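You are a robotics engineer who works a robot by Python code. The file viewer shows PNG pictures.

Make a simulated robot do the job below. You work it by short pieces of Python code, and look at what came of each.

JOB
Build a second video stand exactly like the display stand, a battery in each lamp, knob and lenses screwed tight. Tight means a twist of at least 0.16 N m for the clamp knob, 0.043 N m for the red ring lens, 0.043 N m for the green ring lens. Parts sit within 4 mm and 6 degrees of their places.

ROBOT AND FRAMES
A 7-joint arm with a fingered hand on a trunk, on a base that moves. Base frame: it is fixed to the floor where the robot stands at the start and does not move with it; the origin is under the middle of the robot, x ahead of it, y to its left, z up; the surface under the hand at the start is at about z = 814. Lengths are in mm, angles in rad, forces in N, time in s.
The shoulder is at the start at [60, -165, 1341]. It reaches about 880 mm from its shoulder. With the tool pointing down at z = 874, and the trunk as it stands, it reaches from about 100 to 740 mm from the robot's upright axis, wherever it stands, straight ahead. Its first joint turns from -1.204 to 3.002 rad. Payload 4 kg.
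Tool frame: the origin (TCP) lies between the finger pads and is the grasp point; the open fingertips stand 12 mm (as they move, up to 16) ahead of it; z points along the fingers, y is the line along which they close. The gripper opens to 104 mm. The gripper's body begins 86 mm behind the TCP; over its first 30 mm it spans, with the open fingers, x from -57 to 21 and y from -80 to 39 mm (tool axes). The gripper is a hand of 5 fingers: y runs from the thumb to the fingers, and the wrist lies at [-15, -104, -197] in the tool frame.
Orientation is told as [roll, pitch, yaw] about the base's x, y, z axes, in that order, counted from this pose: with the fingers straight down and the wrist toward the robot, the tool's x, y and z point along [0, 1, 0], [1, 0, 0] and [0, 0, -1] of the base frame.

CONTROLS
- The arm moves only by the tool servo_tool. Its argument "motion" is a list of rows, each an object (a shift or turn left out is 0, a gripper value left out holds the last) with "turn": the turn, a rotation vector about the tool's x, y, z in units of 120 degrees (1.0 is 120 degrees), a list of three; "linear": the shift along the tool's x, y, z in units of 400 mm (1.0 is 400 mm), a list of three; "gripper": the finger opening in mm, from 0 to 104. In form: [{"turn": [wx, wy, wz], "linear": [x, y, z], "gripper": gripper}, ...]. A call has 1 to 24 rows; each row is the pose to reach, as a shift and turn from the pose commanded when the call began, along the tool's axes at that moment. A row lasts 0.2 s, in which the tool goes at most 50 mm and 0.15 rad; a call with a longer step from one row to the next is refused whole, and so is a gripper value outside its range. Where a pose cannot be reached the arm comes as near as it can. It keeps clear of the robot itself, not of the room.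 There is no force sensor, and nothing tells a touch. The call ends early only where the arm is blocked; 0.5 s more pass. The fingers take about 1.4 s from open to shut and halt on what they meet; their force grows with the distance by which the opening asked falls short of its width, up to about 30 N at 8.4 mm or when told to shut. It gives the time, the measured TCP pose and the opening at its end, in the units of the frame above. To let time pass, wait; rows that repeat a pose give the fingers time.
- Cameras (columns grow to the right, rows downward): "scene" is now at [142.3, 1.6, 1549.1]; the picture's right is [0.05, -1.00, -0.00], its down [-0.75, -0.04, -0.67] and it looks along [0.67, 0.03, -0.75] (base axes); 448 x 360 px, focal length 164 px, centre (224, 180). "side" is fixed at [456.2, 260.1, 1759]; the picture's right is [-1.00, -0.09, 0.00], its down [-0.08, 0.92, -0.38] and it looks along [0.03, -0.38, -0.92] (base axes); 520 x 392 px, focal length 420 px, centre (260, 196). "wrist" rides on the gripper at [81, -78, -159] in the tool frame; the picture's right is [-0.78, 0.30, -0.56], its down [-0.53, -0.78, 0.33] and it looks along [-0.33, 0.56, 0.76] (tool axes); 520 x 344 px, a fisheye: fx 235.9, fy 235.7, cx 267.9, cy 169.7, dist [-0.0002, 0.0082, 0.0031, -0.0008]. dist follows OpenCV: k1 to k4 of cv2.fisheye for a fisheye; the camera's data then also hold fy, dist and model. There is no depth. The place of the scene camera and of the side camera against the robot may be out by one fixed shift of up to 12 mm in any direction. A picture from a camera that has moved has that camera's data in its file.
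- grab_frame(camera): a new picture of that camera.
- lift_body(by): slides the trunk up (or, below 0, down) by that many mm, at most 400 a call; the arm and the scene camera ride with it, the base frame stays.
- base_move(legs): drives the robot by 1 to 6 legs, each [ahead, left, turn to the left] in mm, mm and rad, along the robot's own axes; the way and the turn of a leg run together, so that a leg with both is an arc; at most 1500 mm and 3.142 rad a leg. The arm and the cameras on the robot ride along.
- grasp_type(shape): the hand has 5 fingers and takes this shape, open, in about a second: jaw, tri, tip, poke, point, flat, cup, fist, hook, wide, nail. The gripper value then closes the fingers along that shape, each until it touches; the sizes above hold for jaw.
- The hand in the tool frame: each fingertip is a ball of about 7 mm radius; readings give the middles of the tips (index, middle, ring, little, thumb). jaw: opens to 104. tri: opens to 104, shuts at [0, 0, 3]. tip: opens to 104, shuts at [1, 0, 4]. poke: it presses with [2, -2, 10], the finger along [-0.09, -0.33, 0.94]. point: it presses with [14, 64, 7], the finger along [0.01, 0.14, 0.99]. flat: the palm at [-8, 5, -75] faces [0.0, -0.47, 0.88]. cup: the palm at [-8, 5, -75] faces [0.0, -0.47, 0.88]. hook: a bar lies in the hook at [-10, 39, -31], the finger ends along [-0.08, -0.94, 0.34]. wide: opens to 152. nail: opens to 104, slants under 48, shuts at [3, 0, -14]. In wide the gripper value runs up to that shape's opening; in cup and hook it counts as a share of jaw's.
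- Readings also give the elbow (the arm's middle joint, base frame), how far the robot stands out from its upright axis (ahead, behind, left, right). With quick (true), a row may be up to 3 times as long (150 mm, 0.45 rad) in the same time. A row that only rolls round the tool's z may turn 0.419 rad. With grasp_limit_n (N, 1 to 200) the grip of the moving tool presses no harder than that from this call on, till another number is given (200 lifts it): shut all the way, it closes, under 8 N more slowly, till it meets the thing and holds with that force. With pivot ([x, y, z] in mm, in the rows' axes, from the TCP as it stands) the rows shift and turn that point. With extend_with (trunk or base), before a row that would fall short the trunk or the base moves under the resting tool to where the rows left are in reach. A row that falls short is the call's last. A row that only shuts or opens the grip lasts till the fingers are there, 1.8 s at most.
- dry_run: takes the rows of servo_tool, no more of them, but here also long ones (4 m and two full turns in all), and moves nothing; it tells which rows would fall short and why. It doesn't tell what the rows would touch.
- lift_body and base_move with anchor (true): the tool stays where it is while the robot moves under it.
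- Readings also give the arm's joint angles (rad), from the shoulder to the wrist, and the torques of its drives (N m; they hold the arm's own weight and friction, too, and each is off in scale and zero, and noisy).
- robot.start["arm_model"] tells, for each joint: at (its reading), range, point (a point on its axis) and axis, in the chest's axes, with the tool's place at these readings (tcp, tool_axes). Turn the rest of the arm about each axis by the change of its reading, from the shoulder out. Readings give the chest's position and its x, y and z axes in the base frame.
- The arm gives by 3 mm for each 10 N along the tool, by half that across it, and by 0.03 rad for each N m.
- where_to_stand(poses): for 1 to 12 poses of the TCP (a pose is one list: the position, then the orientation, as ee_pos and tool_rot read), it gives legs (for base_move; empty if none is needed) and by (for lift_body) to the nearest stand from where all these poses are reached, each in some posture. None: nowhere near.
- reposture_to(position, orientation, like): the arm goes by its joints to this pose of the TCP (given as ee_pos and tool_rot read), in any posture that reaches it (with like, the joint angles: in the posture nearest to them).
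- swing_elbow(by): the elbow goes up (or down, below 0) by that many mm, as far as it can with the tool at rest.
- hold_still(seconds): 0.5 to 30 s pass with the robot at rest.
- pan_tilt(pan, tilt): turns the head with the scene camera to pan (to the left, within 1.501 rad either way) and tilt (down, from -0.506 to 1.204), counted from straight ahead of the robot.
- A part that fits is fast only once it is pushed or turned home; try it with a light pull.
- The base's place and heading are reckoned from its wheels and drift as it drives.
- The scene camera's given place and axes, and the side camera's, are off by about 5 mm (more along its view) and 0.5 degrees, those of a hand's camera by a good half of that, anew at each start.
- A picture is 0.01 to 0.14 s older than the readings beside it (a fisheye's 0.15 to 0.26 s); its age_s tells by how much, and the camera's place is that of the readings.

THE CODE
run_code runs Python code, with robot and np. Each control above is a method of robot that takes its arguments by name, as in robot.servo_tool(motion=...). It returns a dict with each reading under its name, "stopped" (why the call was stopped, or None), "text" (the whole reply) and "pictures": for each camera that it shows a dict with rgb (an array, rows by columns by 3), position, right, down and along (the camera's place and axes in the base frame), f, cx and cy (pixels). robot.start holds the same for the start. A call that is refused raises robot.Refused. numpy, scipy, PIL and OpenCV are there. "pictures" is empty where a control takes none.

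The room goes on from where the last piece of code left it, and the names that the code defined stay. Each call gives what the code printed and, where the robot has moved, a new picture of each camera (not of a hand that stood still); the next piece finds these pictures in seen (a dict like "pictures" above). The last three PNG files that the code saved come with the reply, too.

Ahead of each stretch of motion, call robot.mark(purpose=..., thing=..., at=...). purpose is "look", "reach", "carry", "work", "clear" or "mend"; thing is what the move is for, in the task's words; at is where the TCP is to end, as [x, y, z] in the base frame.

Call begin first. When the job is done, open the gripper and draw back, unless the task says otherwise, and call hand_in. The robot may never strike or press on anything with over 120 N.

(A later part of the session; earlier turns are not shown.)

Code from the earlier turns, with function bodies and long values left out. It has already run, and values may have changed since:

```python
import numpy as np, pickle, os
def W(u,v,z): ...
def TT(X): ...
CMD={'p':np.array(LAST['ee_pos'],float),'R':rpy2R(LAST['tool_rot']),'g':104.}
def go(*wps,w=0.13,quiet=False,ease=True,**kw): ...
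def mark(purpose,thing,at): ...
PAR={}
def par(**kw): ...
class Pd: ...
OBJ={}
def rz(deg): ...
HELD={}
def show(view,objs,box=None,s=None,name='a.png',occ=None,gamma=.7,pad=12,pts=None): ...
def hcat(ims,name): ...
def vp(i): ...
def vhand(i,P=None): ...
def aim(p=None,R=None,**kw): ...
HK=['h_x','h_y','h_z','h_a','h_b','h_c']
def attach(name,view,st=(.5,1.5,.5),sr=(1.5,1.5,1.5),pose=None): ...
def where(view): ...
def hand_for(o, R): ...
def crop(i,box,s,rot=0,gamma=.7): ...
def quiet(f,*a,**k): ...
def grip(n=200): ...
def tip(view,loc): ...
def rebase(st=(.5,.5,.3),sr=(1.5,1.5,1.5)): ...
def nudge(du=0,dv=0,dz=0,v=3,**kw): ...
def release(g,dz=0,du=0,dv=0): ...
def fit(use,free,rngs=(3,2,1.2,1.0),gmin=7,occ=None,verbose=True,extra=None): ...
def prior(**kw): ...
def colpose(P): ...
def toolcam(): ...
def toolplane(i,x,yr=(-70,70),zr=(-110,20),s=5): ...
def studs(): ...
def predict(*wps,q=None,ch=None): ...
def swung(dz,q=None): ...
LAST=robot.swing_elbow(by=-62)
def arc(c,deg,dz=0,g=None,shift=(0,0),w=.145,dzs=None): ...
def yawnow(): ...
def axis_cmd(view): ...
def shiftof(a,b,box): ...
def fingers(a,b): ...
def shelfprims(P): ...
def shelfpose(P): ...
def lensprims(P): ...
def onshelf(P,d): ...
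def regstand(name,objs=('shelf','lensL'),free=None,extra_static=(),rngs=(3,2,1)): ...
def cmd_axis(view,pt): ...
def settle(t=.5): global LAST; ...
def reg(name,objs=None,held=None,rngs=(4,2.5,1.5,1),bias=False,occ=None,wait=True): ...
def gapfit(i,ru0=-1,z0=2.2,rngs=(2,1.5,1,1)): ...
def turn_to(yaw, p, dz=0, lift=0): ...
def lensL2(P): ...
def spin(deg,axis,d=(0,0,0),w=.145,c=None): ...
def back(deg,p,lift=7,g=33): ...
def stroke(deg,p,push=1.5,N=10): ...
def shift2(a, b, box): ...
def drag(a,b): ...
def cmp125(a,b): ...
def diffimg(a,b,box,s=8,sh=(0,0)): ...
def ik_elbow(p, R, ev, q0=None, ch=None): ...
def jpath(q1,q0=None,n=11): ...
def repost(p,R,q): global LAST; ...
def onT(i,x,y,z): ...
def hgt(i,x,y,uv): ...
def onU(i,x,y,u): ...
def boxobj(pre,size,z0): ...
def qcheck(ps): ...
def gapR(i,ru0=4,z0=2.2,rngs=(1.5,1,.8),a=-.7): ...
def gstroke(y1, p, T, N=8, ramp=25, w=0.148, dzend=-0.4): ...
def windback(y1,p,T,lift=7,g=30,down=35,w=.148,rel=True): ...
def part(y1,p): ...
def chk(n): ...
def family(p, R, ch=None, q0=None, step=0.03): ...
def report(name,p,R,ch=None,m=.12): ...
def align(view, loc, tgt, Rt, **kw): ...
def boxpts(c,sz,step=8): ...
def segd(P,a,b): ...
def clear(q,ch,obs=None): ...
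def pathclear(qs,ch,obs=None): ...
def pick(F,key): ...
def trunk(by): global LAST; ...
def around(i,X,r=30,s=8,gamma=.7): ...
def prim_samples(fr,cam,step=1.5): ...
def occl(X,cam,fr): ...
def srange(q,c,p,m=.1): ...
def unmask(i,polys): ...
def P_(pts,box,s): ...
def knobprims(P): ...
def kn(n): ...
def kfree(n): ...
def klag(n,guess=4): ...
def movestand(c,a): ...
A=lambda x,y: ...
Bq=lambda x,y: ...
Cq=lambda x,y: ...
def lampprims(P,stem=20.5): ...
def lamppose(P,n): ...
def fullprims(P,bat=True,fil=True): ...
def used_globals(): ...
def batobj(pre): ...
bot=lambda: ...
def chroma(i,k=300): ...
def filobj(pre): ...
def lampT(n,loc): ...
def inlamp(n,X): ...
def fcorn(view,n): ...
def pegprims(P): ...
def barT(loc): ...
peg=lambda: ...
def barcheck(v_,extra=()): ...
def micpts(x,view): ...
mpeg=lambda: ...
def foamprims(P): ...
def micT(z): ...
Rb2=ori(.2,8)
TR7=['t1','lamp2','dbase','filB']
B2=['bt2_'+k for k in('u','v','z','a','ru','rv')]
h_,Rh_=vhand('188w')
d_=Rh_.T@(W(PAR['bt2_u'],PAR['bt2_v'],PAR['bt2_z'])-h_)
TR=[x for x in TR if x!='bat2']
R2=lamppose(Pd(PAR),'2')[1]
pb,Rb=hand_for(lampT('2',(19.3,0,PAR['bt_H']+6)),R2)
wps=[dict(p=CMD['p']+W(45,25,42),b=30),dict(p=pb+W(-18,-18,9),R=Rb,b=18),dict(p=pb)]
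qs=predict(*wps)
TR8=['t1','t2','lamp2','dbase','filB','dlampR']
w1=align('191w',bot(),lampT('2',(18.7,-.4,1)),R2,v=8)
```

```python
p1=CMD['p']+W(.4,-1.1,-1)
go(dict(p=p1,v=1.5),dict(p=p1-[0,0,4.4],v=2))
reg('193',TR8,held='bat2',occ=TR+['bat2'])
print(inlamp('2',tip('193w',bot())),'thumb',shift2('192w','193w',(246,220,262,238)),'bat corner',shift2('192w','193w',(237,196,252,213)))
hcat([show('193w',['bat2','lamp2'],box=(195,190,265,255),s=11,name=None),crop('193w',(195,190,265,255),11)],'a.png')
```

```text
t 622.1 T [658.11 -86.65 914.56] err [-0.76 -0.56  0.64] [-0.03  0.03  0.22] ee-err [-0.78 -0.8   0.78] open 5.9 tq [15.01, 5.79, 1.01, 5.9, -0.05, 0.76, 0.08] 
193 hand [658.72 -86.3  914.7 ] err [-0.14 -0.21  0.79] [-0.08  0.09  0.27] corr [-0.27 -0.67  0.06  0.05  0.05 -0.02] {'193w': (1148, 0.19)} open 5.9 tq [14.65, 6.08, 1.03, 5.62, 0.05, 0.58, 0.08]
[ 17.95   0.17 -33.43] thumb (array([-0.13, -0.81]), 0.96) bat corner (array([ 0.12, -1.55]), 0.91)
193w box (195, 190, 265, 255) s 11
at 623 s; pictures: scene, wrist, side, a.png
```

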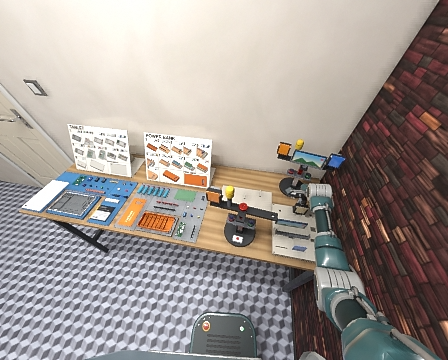

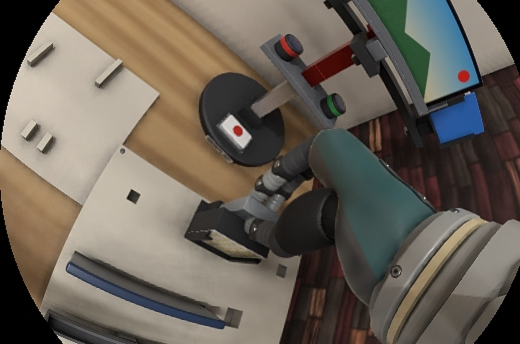

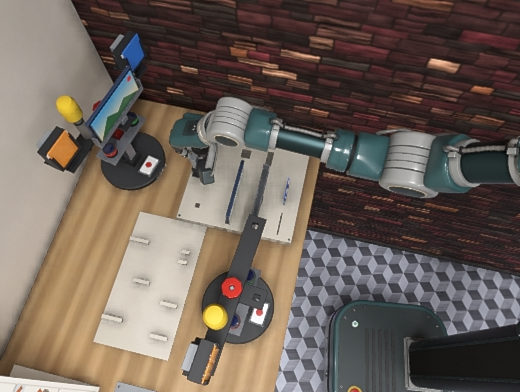

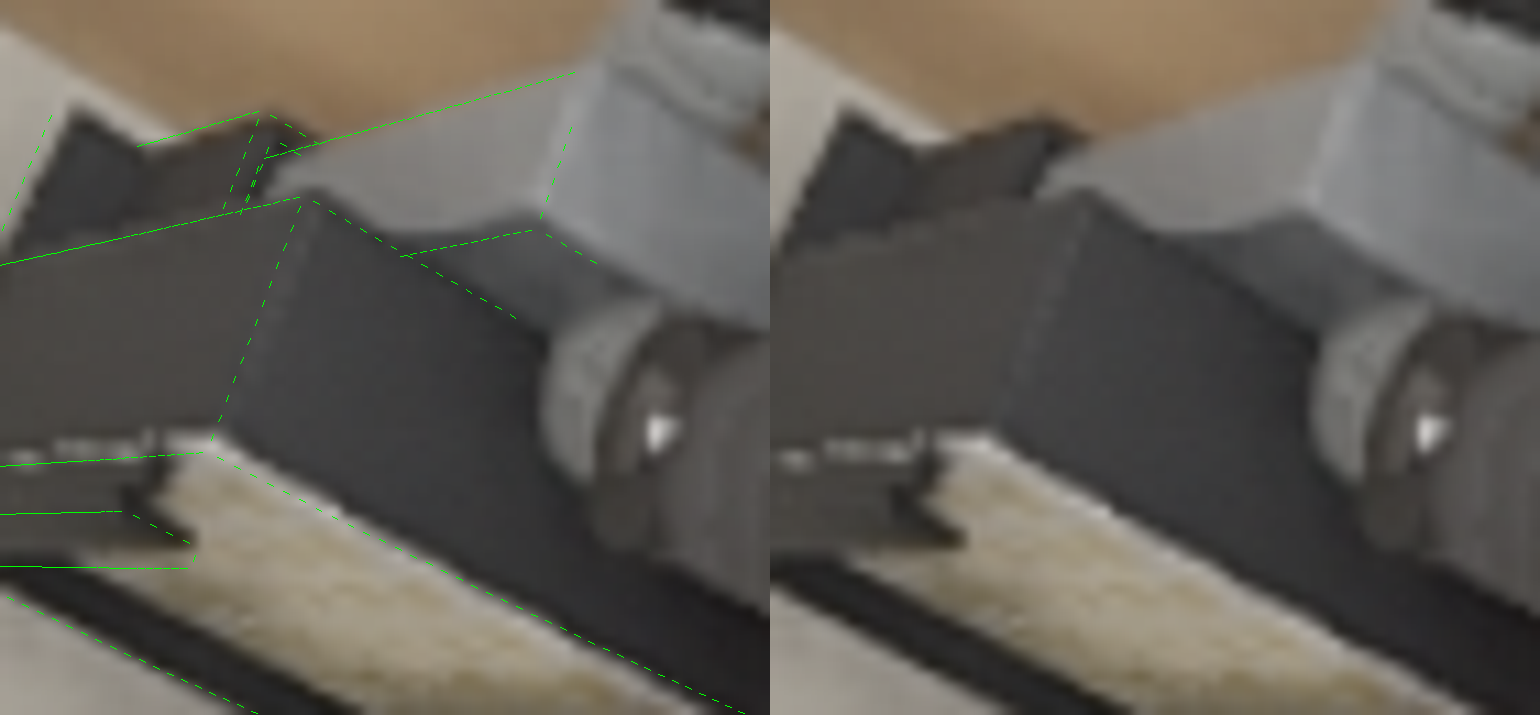

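```python
LP2=['lp2_'+k for k in('u','v','z','a','ru','rv')]
L2old={k:PAR[k] for k in LP2}; Hold={k:PAR[k] for k in HK}
TR9=[x for x in TR8 if x!='lamp2']
for v_ in('191w','192w','193w'):
    PAR.update(L2old); par(**{k:(L2old[k],s) for k,s in zip(LP2,(2,1.5,.3,2,1.5,2))})
    quiet(fit,{v_:TR9},vp(v_),rngs=(1.5,1),occ=TR+['bat2'])
    fit({v_:['lamp2']},LP2,rngs=(2.5,1.5,1),occ=['bat2'])
par(**{k:(Hold[k],s) for k,s in zip(HK,(1,1.5,.7,2,3,3))})
fit({'193w':['bat2'],'193s':['bat2']},HK,rngs=(2.5,1.5,1),gmin=5,occ=['lamp2']); where('193w')
print([inlamp('2',tip('193w',(a_*PAR['bt_T']/2,b_*PAR['bt_W']/2,-PAR['bt_H']))).round(1) for a_ in(1,-1) for b_ in(1,-1)],LAST['fingertips'])
hcat([show('193w',['bat2','lamp2'],box=(175,185,295,275),s=8,name=None),show('193s',['bat2','lamp2'],s=10,name=None)],'a.png')
hcat([crop('192w',(175,160,300,275),6),crop('193w',(175,160,300,275),6)],'b.png')
```

```text
lp2_u=640.03(0.14) lp2_v=-87.55(0.30) lp2_z=901.06(0.28) lp2_a=0.13(0.17) lp2_ru=-0.27(0.38) lp2_rv=-0.06(0.19)
{'191w': (354, 0.18)}
lp2_u=639.79(0.13) lp2_v=-88.44(0.33) lp2_z=901.10(0.28) lp2_a=0.04(0.15) lp2_ru=0.85(0.41) lp2_rv=-0.39(0.17)
{'192w': (361, 0.2)}
lp2_u=639.95(0.13) lp2_v=-88.02(0.31) lp2_z=901.08(0.27) lp2_a=-2.81(0.14) lp2_ru=-0.05(0.37) lp2_rv=-0.03(0.16)
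{'193w': (345, 0.15)}
h_x=0.29(0.33) h_y=-0.24(0.41) h_z=0.30(0.65) h_a=-2.42(0.64) h_b=-1.06(0.79) h_c=0.58(0.91)
{'193w': (64, 0.12), '193s': (46, 0.3)}
held at [658.27 -86.71 916.71] rot [-2.76  0.49 -2.13]
[array([ 24.3,  18.6, -34.4]), array([ 24.7, -18.7, -32.6]), array([ 11. ,  18.4, -34.3]), array([ 11.5, -18.8, -32.5])] [[7.9, 10.6, 4.2], [-8.9, 10.6, 4.6], [-25.0, -4.0, -65.8], [-37.0, -6.4, -70.2], [0.6, -12.5, 3.3]]
193w box (175, 185, 295, 275) s 8
193s box (177, 133, 229, 192) s 10
at 623 s; pictures: a.png, b.png
```

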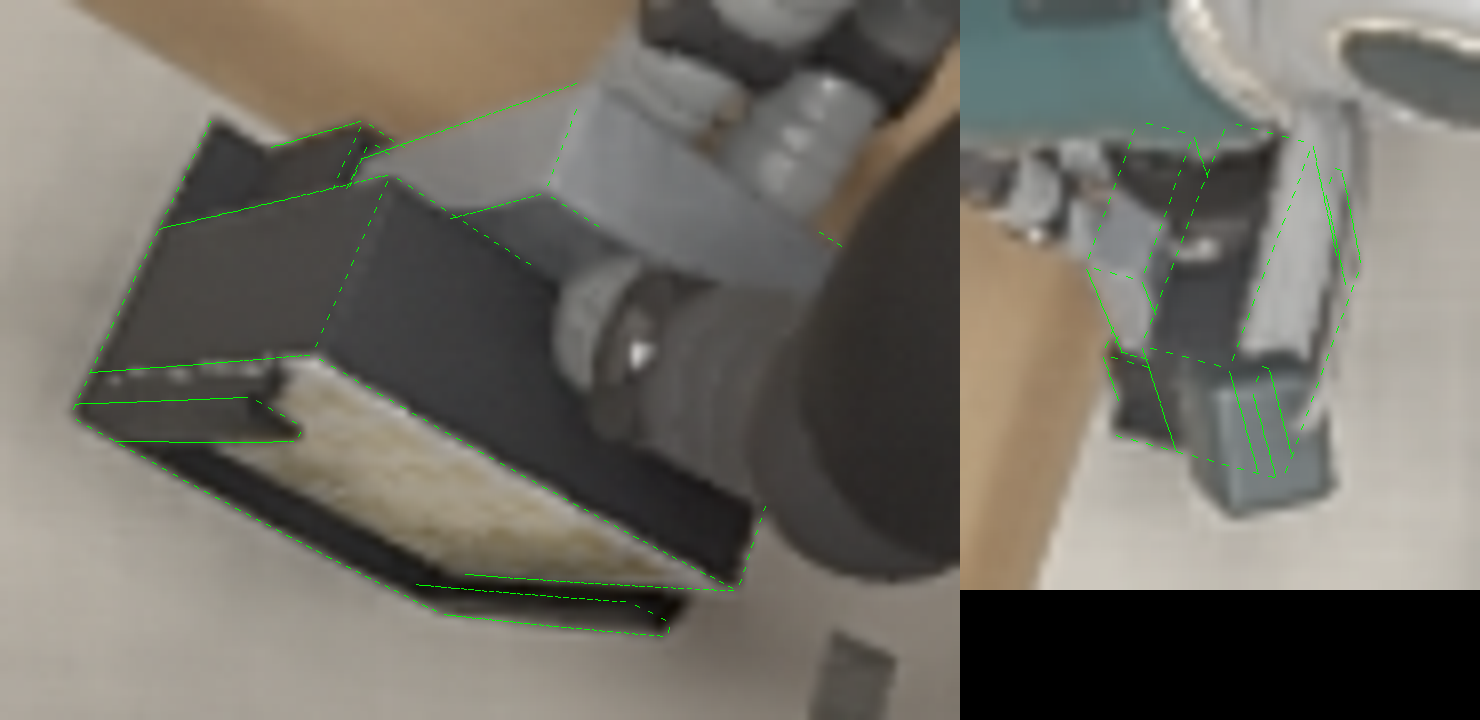

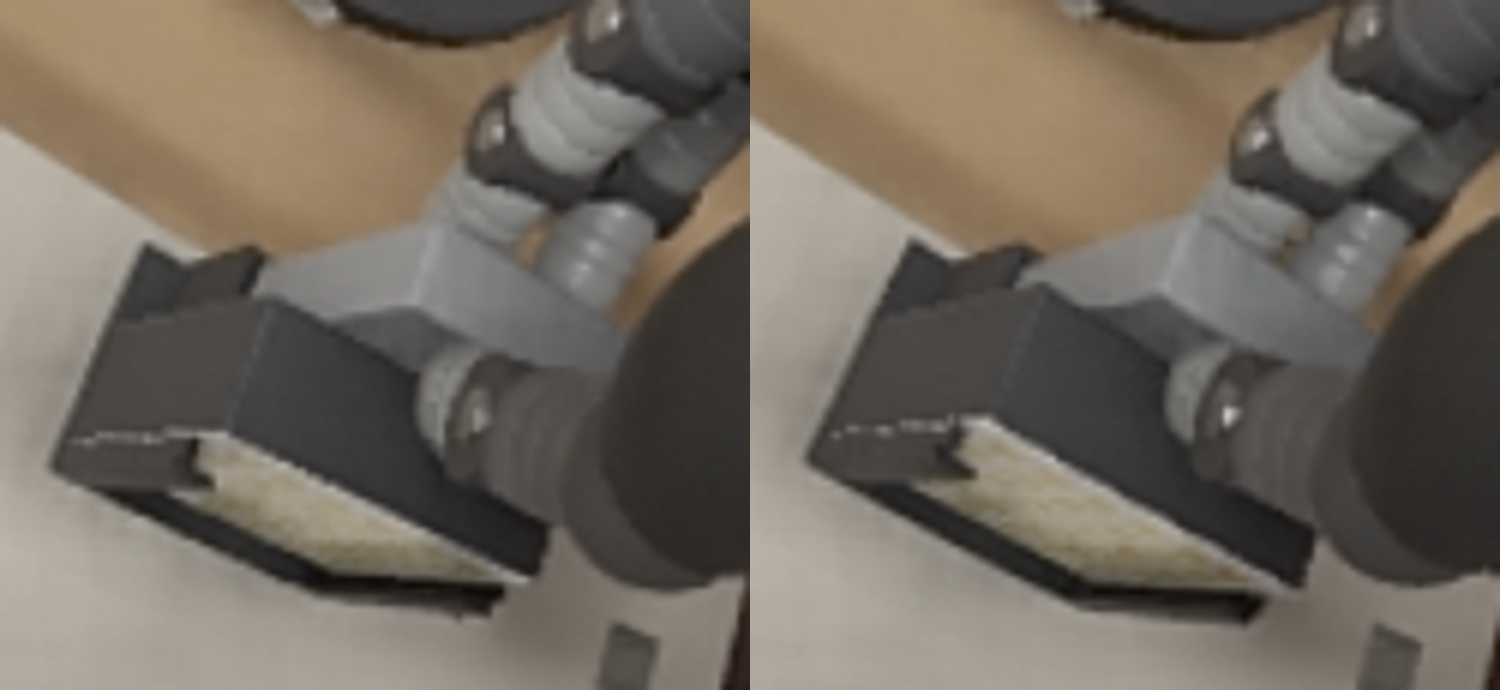

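```python
mark('mend','battery',CMD['p']+[0,0,3.5])
R2=rz(PAR['lp2_a']+.6)
up_=dict(p=CMD['p']+W(0,0,3.6),v=3)
w1=align('193w',bot(),lampT('2',(18.2,.3,-30.0)),R2,v=2)
w1['p']=w1['p']+W(0,0,.8)
go(up_,w1)
reg('194',TR9,held='bat2',occ=TR+['bat2'])
par(**{k:(PAR[k],s) for k,s in zip(LP2,(1,.5,.2,2,.3,1))}); prior(lp2_v=(-88,.4),lp2_ru=(0,.2))
fit({'194w':['lamp2']},LP2,rngs=(2.5,1.5,1),occ=['bat2'])
fit({'194w':['bat2'],'194s':['bat2']},HK,rngs=(2.5,1.5,1),gmin=5,occ=['lamp2']); where('194w')
def bcorn(v_,n): print([inlamp(n,tip(v_,(a_*PAR['bt_T']/2,b_*PAR['bt_W']/2,-PAR['bt_H']))).round(1) for a_ in(1,-1) for b_ in(1,-1)])
bcorn('194w','2')
hcat([show('194w',['bat2','lamp2'],box=(195,190,265,255),s=11,name=None),crop('194w',(195,190,265,255),11)],'a.png')
hcat([show('194s',['bat2','lamp2'],box=(180,135,215,185),s=16,name=None),crop('194s',(180,135,215,185),16)],'b.png')
```

```text
shift [0.34 0.42 3.46] rot [ 2.75 -0.54 -0.08]
t 623.7 T [658.34 -88.94 917.9 ] err [-0.43 -1.01 -0.36] [ 0.08 -0.04 -0.08] ee-err [-0.03 -0.79  0.04] open 6.7 tq [15.32, 6.88, 1.32, 7.07, 0.12, 0.72, 0.03] 
194 hand [658.23 -87.95 918.49] err [-0.54 -0.02  0.22] [ 0.04 -0.06 -0.05] corr [-0.43 -0.19 -0.68  0.02  0.01  0.02] {'194w': (902, 0.15)} open 6.7 tq [15.7, 6.32, 1.27, 6.72, 0.06, 0.82, 0.08]
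lp2_u=639.35(0.12) lp2_v=-88.38(0.16) lp2_z=901.12(0.19) lp2_a=0.04(0.15) lp2_ru=-0.03(0.17) lp2_rv=-0.20(0.17)
{'194w': (350, 0.15)}
h_x=-0.76(0.33) h_y=-1.03(0.37) h_z=0.14(0.64) h_a=-0.02(0.55) h_b=-1.48(0.60) h_c=2.66(0.77)
{'194w': (64, 0.12), '194s': (48, 0.2)}
held at [656.84 -89.41 920.75] rot [ 2.52 -0.67 -0.5 ]
[array([ 24.8,  19.7, -28.6]), array([ 24.4, -17.6, -30.3]), array([ 11.5,  19.8, -28.7]), array([ 11.2, -17.4, -30.4])]
194w box (195, 190, 265, 255) s 11
194s box (180, 135, 215, 185) s 16
at 624 s; pictures: scene, wrist, side, a.png, b.png
```

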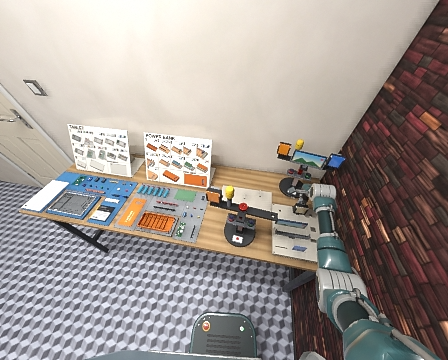

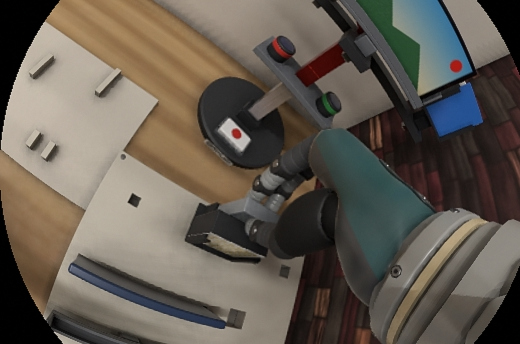

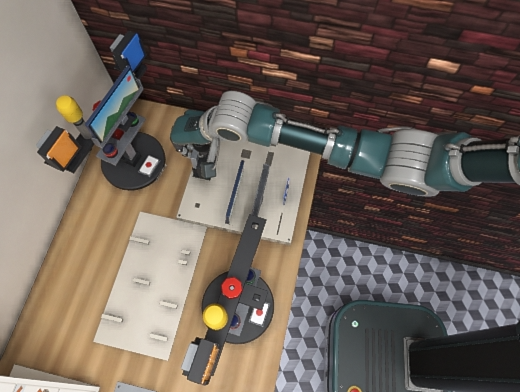

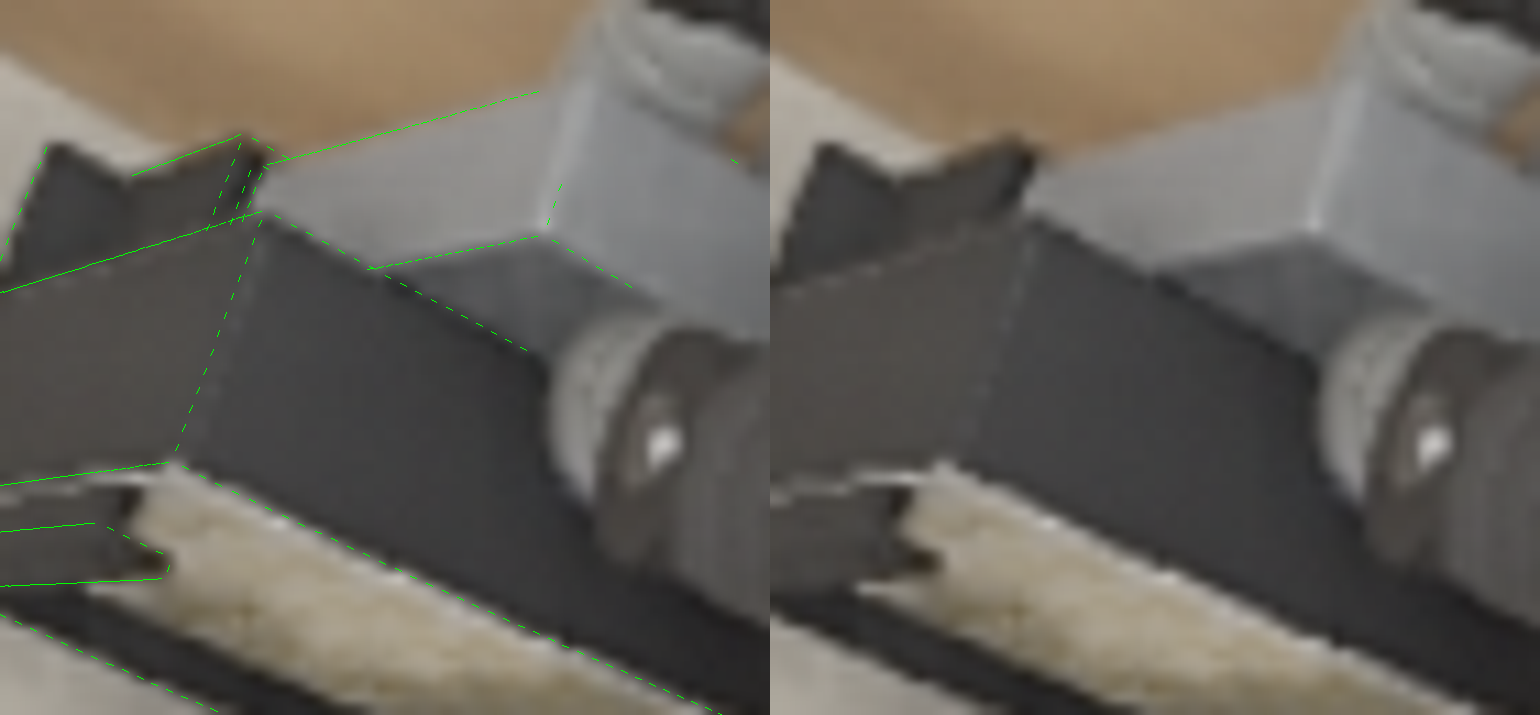

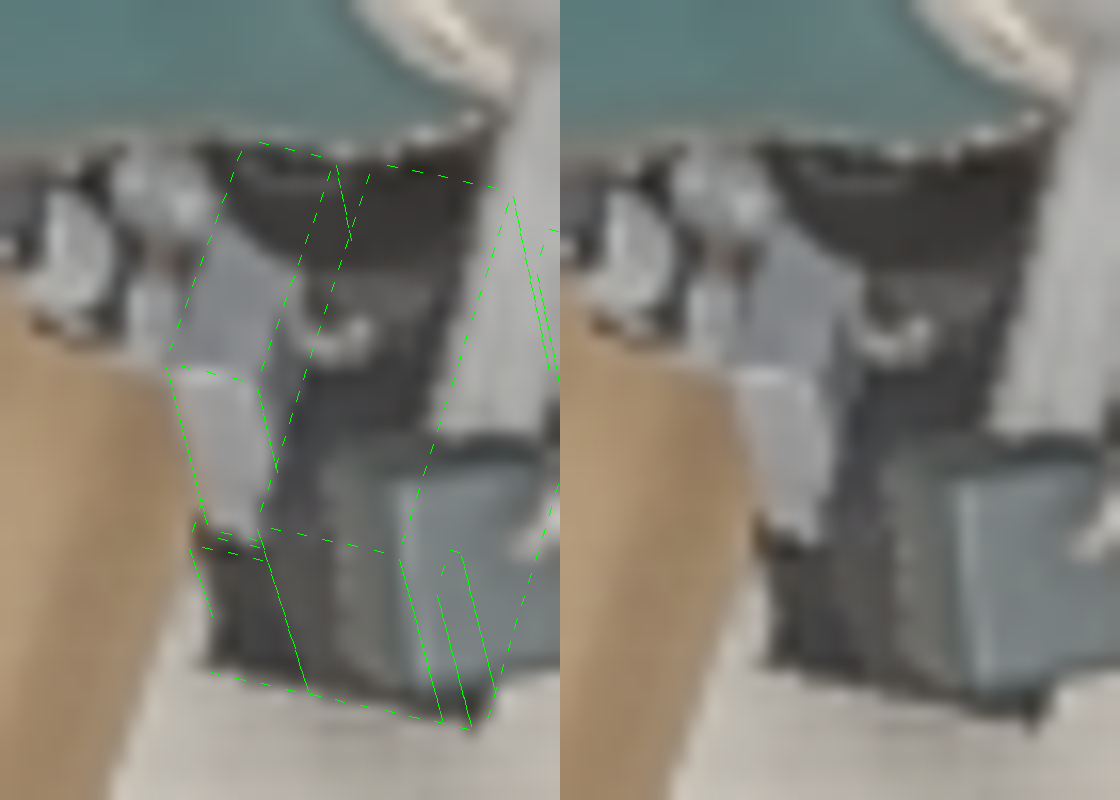

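```python
R2=rz(PAR['lp2_a'])
go(align('194w',bot(),lampT('2',(18.4,.7,-30.0)),R2,v=2))
reg('195',TR9,held='bat2',occ=TR+['bat2'])
fit({'195w':['lamp2']},LP2,rngs=(2,1.2,1),occ=['bat2'])
fit({'194w':['bat2'],'194s':['bat2'],'195w':['bat2'],'195s':['bat2']},HK,rngs=(1.5,1),gmin=5,occ=['lamp2']); where('195w'); bcorn('195w','2')
hcat([show('195w',['bat2','lamp2'],box=(205,195,245,225),s=18,name=None),crop('195w',(205,195,245,225),18,gamma=.5)],'a.png')
hcat([crop('192w',(205,195,245,225),12,gamma=.5),crop('193w',(205,195,245,225),12,gamma=.5),crop('134w',(210,197,250,227),12,gamma=.5)],'b.png')
```

```text
shift [ 0.44 -0.43 -0.48] rot [-2.52  0.67  0.53]
t 624.9 T [657.92 -86.27 919.39] err [-1.82  0.03  1.63] [-0.11 -0.11  0.02] ee-err [-0.51  0.57  0.64] open 6.7 tq [16.26, 6.52, 1.47, 6.46, 0.08, 0.87, 0.02] 
195 hand [659.94 -86.13 918.01] err [0.2  0.17 0.25] [-0.02 -0.13  0.01] corr [-0.25 -0.56  0.88  0.02  0.03 -0.  ] {'195w': (873, 0.14)} open 6.7 tq [15.51, 6.6, 1.37, 6.97, 0.01, 0.79, 0.07]
lp2_u=639.20(0.12) lp2_v=-88.21(0.16) lp2_z=901.10(0.19) lp2_a=0.02(0.14) lp2_ru=-0.04(0.17) lp2_rv=-0.22(0.16)
{'195w': (359, 0.16)}
h_x=-0.72(0.28) h_y=-0.98(0.33) h_z=0.12(0.62) h_a=-0.08(0.40) h_b=-1.26(0.43) h_c=2.79(0.57)
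{'194w': (65, 0.15), '194s': (48, 0.18), '195w': (68, 0.11), '195s': (49, 0.22)}
held at [658.64 -87.45 920.36] rot [-0.11  0.15  0.23]
[array([ 25.7,  19.4, -30. ]), array([ 25.9, -17.9, -30. ]), array([ 12.5,  19.3, -29.9]), array([ 12.6, -18. , -29.9])]
195w box (205, 195, 245, 225) s 18
at 625 s; pictures: scene, wrist, side, a.png, b.png
```

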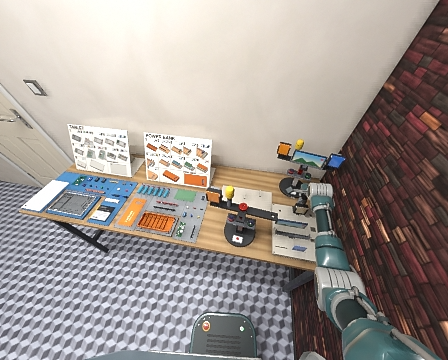

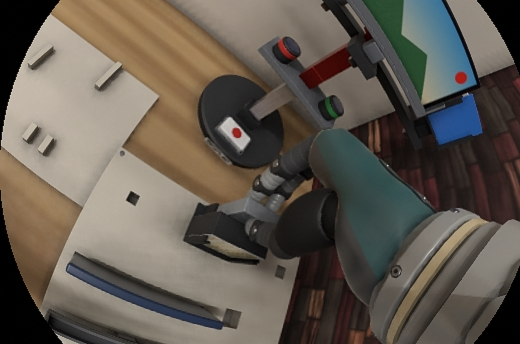

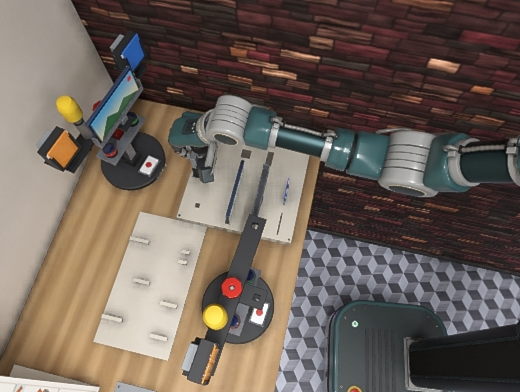

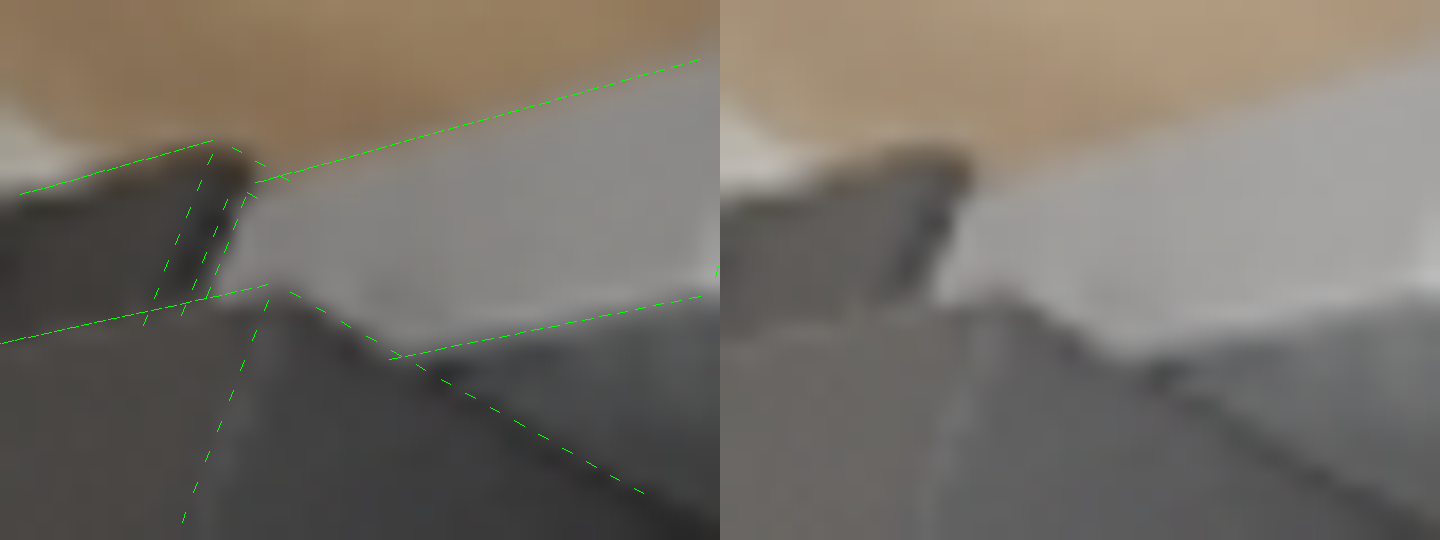

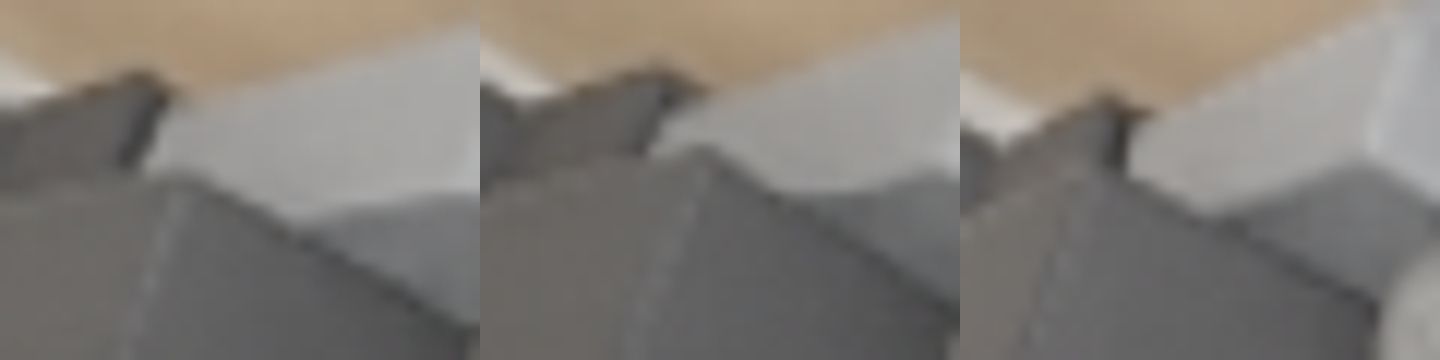

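```python
mark('carry','battery',CMD['p']-[0,0,4])
p1=CMD['p']+W(-1.0,-.1,-.2)
go(dict(p=p1,v=1.2),dict(p=p1-[0,0,3.3],v=1.5))
reg('196',TR9,held='bat2',occ=TR+['bat2'])
fit({'196w':['lamp2']},LP2,rngs=(2,1.2,1),occ=['bat2']); bcorn('196w','2')
print('thumb',shift2('195w','196w',(246,220,262,238)),'bat corner',shift2('195w','196w',(237,196,252,213)),LAST['fingertips'])
hcat([show('196w',['bat2','lamp2'],box=(205,190,265,245),s=12,name=None),crop('196w',(205,195,245,225),18,gamma=.5)],'a.png')
```

```text
t 626.5 T [657.64 -84.96 914.7 ] err [-1.11  1.44  0.44] [ 0.03 -0.17  0.02] ee-err [1.   0.64 0.54] open 6.7 tq [15.18, 5.75, 1.13, 6.71, -0.02, 0.67, 0.11] 
196 hand [658.89 -85.85 914.45] err [0.14 0.54 0.19] [-0.06 -0.13 -0.  ] corr [-0.01 -0.02  0.71 -0.04  0.09 -0.03] {'196w': (890, 0.13)} open 6.8 tq [15.33, 6.28, 1.1, 6.58, 0.07, 0.64, 0.06]
lp2_u=639.24(0.11) lp2_v=-88.04(0.16) lp2_z=901.07(0.19) lp2_a=0.05(0.14) lp2_ru=-0.05(0.17) lp2_rv=-0.23(0.16)
{'196w': (357, 0.17)}
[array([ 24.6,  19.4, -33.6]), array([ 24.7, -17.9, -33.5]), array([ 11.4,  19.4, -33.5]), array([ 11.5, -17.9, -33.4])]
thumb (array([0.09, 0.06]), 0.99) bat corner (array([ 0.07, -0.25]), 0.97) [[9.8, 8.8, 4.6], [-8.9, 10.6, 4.6], [-25.0, -4.0, -65.8], [-37.0, -6.4, -70.2], [-0.4, -14.1, 2.9]]
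196w box (205, 190, 265, 245) s 12
at 627 s; pictures: scene, wrist, side, a.png
```

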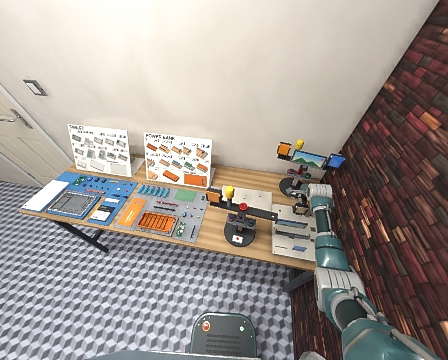

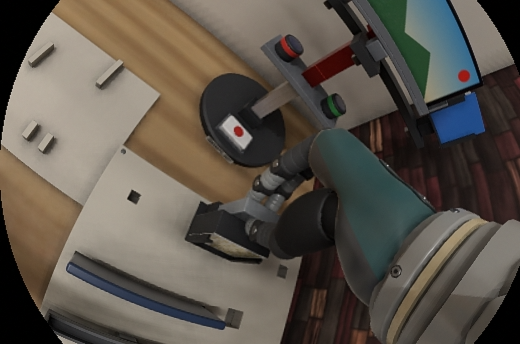

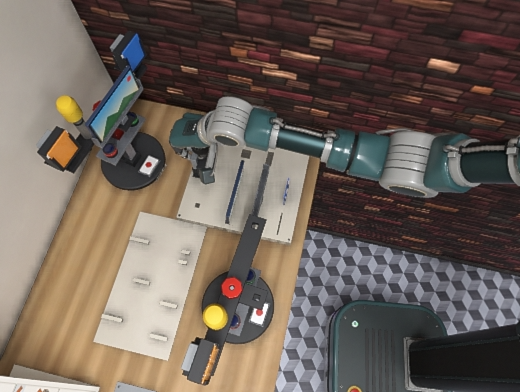

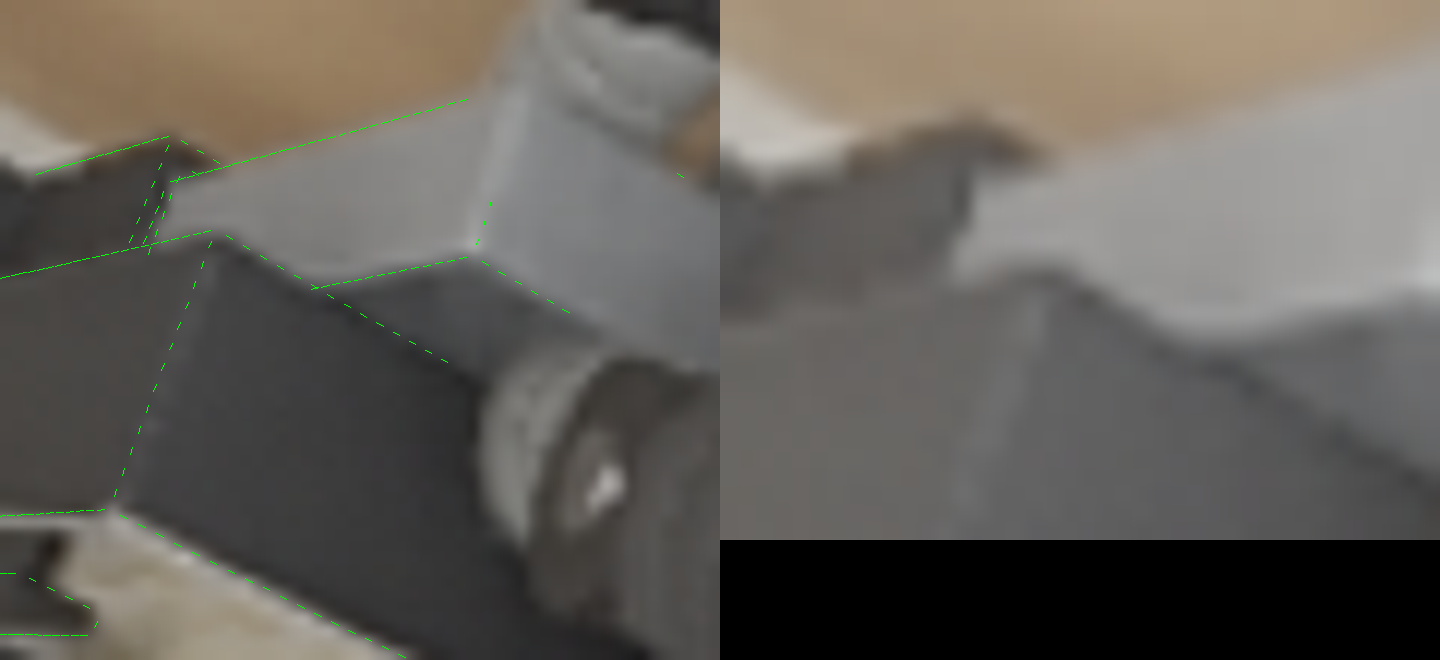

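```python
mark('work','battery',CMD['p'])
nudge(dz=-.5,quiet=True)
release(18,dz=.5)
HELD.clear()
par(bt2_u=(657.8,1),bt2_v=(-88,1),bt2_z=(895,8),bt2_a=(.15,1),bt2_ru=(0,1),bt2_rv=(0,1.5))
reg('197',TR9,occ=TR+['bat2'])
fit({'197w':['lamp2']},LP2,rngs=(2,1.2,1),occ=['bat2'])
fit({'197w':['bat2'],'197s':['bat2']},B2,rngs=(2,1.2,1),occ=['lamp2']); print(LAST['fingertips'])
hcat([show('197w',['bat2','lamp2'],box=(180,175,290,275),s=7,name=None),show('197s',['bat2','lamp2'],s=11,name=None)],'a.png')
```

```text
197 hand [658.92 -85.86 914.3 ] err [0.18 0.54 0.04] [-0.04 -0.05 -0.  ] corr [-0.03  0.09  0.76 -0.03  0.09 -0.02] {'197w': (876, 0.13)} open 19.1 tq [14.17, 5.66, 0.84, 5.67, 0.11, 0.39, 0.05]
lp2_u=639.67(0.20) lp2_v=-88.15(0.17) lp2_z=901.06(0.19) lp2_a=-0.08(0.18) lp2_ru=-0.06(0.18) lp2_rv=1.06(0.25)
{'197w': (266, 0.3)}
bt2_u=656.43(0.59) bt2_v=-88.17(0.69) bt2_z=892.62(1.33) bt2_a=0.71(0.63) bt2_ru=-0.39(0.84) bt2_rv=0.39(1.01)
{'197w': (52, 0.15), '197s': (24, 0.24)}
[[10.0, 15.7, 4.4], [-9.2, 14.5, 3.2], [-25.0, -4.0, -65.8], [-37.0, -6.4, -70.2], [0.4, -20.3, 2.2]]
197w box (180, 175, 290, 275) s 7
197s box (180, 133, 229, 192) s 11
at 629 s; pictures: scene, wrist, side, a.png
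```

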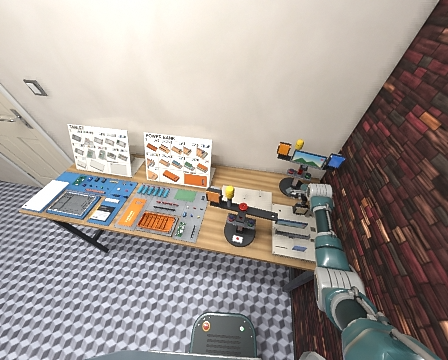

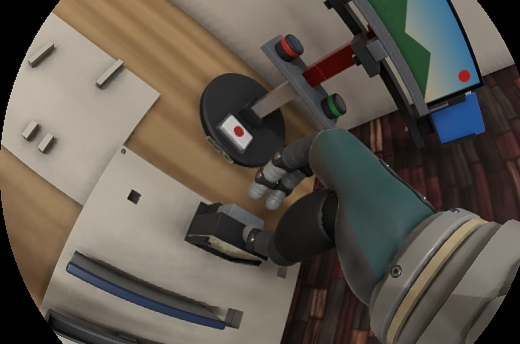

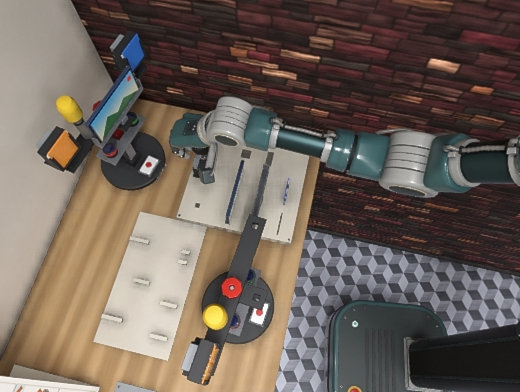

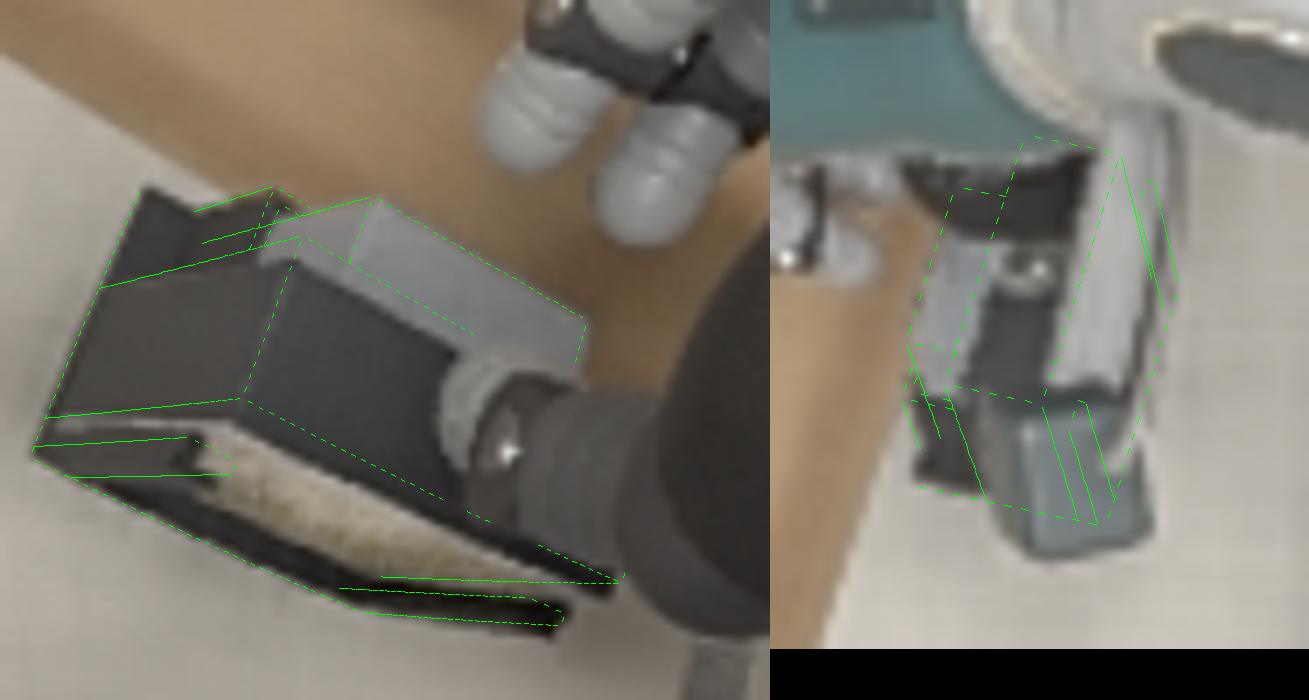

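```python
p0=CMD['p'].copy()
du_=658.0+1.5-(658.9-17.2); dz_=894.3+12.6-914.3
go(dict(p=p0+W(0,0,7),v=6,b=2),dict(p=p0+W(du_,-1,6),v=10,b=2),dict(p=p0+W(du_,-1,dz_-2.2),v=4))
reg('198',TR9,occ=TR+['bat2']); print(LAST['fingertips'])
par(lp2_u=(639.8,3),lp2_v=(-88.1,.7),lp2_z=(901.1,.3),lp2_a=(0,2),lp2_ru=(0,.5),lp2_rv=(0,3))
OBJ['lamp2']=lambda P:(*lamppose(P,'2'),fullprims(P,True,False))
fit({'198w':['lamp2']},LP2,rngs=(3,2,1.2,1))
show('198w',['lamp2'],box=(170,185,290,295),s=8,name='a.png');
```

```text
t 631.1 T [677.73 -85.91 914.04] err [1.18 1.49 9.38] [ 0.03 -0.36 -0.08] ee-err [3.42 1.38 9.44] open 17.7 tq [9.52, 4.94, -0.03, 1.47, 0.02, -0.07, -0.05] 
198 hand [678.64 -86.55 913.78] err [2.09 0.84 9.12] [ 0.06 -0.17 -0.02] corr [-0.78  0.37  0.46 -0.01 -0.05  0.01] {'198w': (861, 0.16)} open 17.8 tq [9.55, 4.0, 0.0, 1.38, 0.06, -0.02, 0.0]
[[8.3, 15.6, 4.2], [-9.2, 16.8, 4.0], [-25.3, -7.4, -56.1], [-35.3, -9.0, -61.6], [-1.4, -17.1, 3.5]]
lp2_u=640.25(0.14) lp2_v=-88.91(0.24) lp2_z=901.22(0.27) lp2_a=2.46(0.18) lp2_ru=0.15(0.28) lp2_rv=-2.71(0.21)
{'198w': (309, 0.41)}
198w box (170, 185, 290, 295) s 8
at 632 s; pictures: scene, wrist, side, a.png
```

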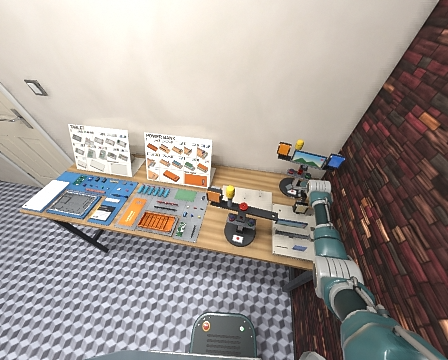

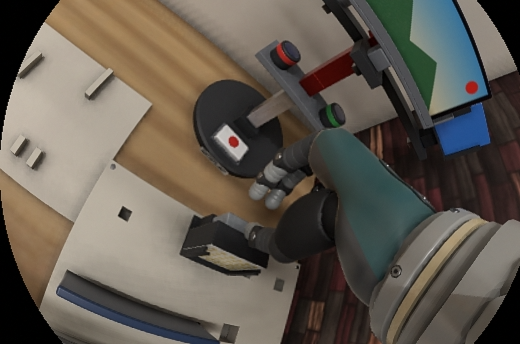

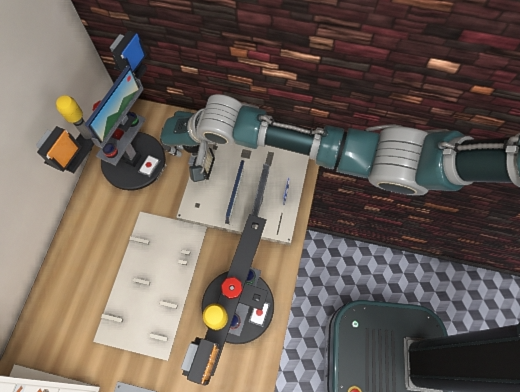

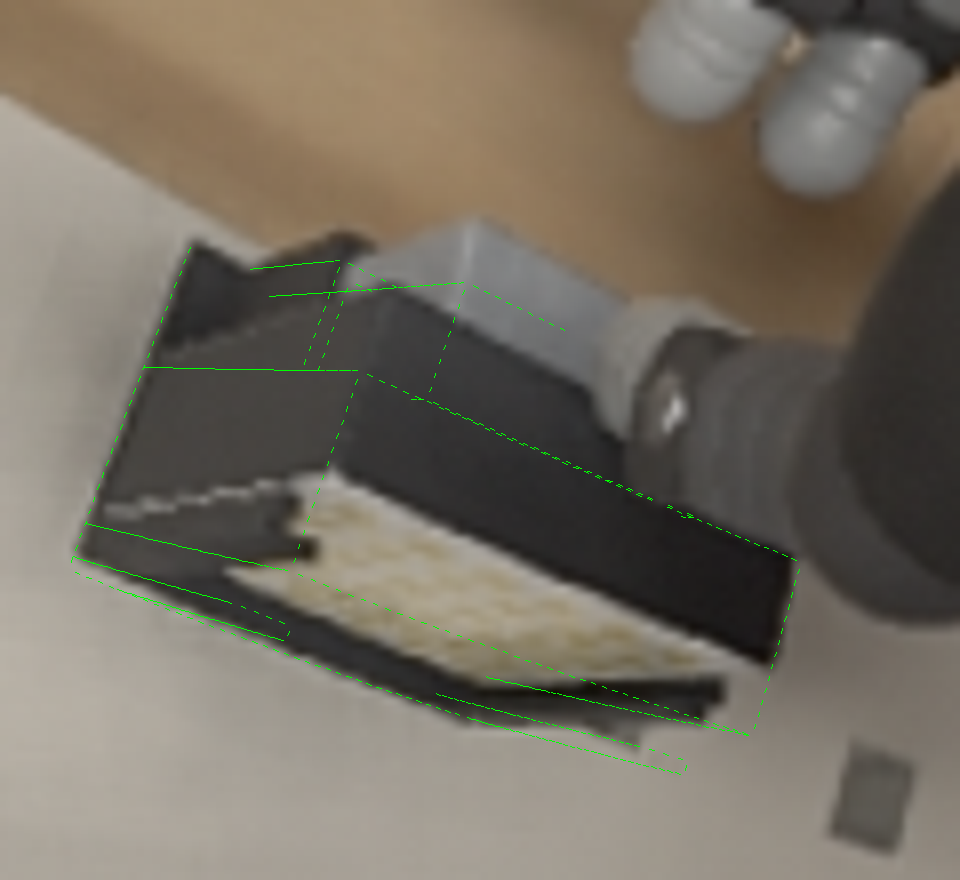

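```python
mark('mend','battery',CMD['p']+[0,0,13])
nudge(dz=13.5,v=6)
reg('199',TR9,occ=TR+['bat2'])
par(lp2_u=(647.6,3),lp2_v=(-88.1,.7),lp2_z=(901.5,.5),lp2_a=(0,2),lp2_ru=(0,.5),lp2_rv=(4.9,3))
fit({'199w':['lamp2']},LP2,rngs=(3,2,1.2,1))
old={k:PAR[k] for k in('lb_z','lb_o')}; fit({'199w':['lamp2'],'199s':['lamp2']},['lb_z','lb_o'],rngs=(2,1.2,1)); print(old)
hcat([show('199w',['lamp2'],box=(170,185,290,295),s=7,name=None),show('199s',['lamp2'],s=11,name=None)],'a.png')
```

```text
t 632.7 T [674.72 -87.44 917.88] err [-1.82 -0.04 -0.28] [ 0.   -0.11 -0.11] ee-err [-1.81 -0.24  0.04] open 16.4 tq [16.92, 6.4, 1.13, 6.46, 0.11, 0.85, 0.02] 
199 hand [676.06 -87.51 917.98] err [-0.49 -0.12 -0.18] [-0.   -0.15 -0.01] corr [-0.19 -0.66  0.49  0.06  0.05 -0.01] {'199w': (860, 0.16)} open 16.7 tq [16.4, 6.22, 1.14, 6.79, 0.03, 0.73, 0.07]
lp2_u=648.01(0.12) lp2_v=-88.22(0.24) lp2_z=901.28(0.35) lp2_a=0.22(0.13) lp2_ru=-0.21(0.26) lp2_rv=5.17(0.16)
{'199w': (402, 0.15)}
lb_z=-7.67(0.43) lb_o=18.61(0.18)
{'199w': (399, 0.13), '199s': (164, 0.21)}
{'lb_z': -6.151140751023247, 'lb_o': 18.419358932103627}
199w box (170, 185, 290, 295) s 7
199s box (176, 132, 227, 191) s 11
at 633 s; pictures: scene, wrist, side, a.png
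```

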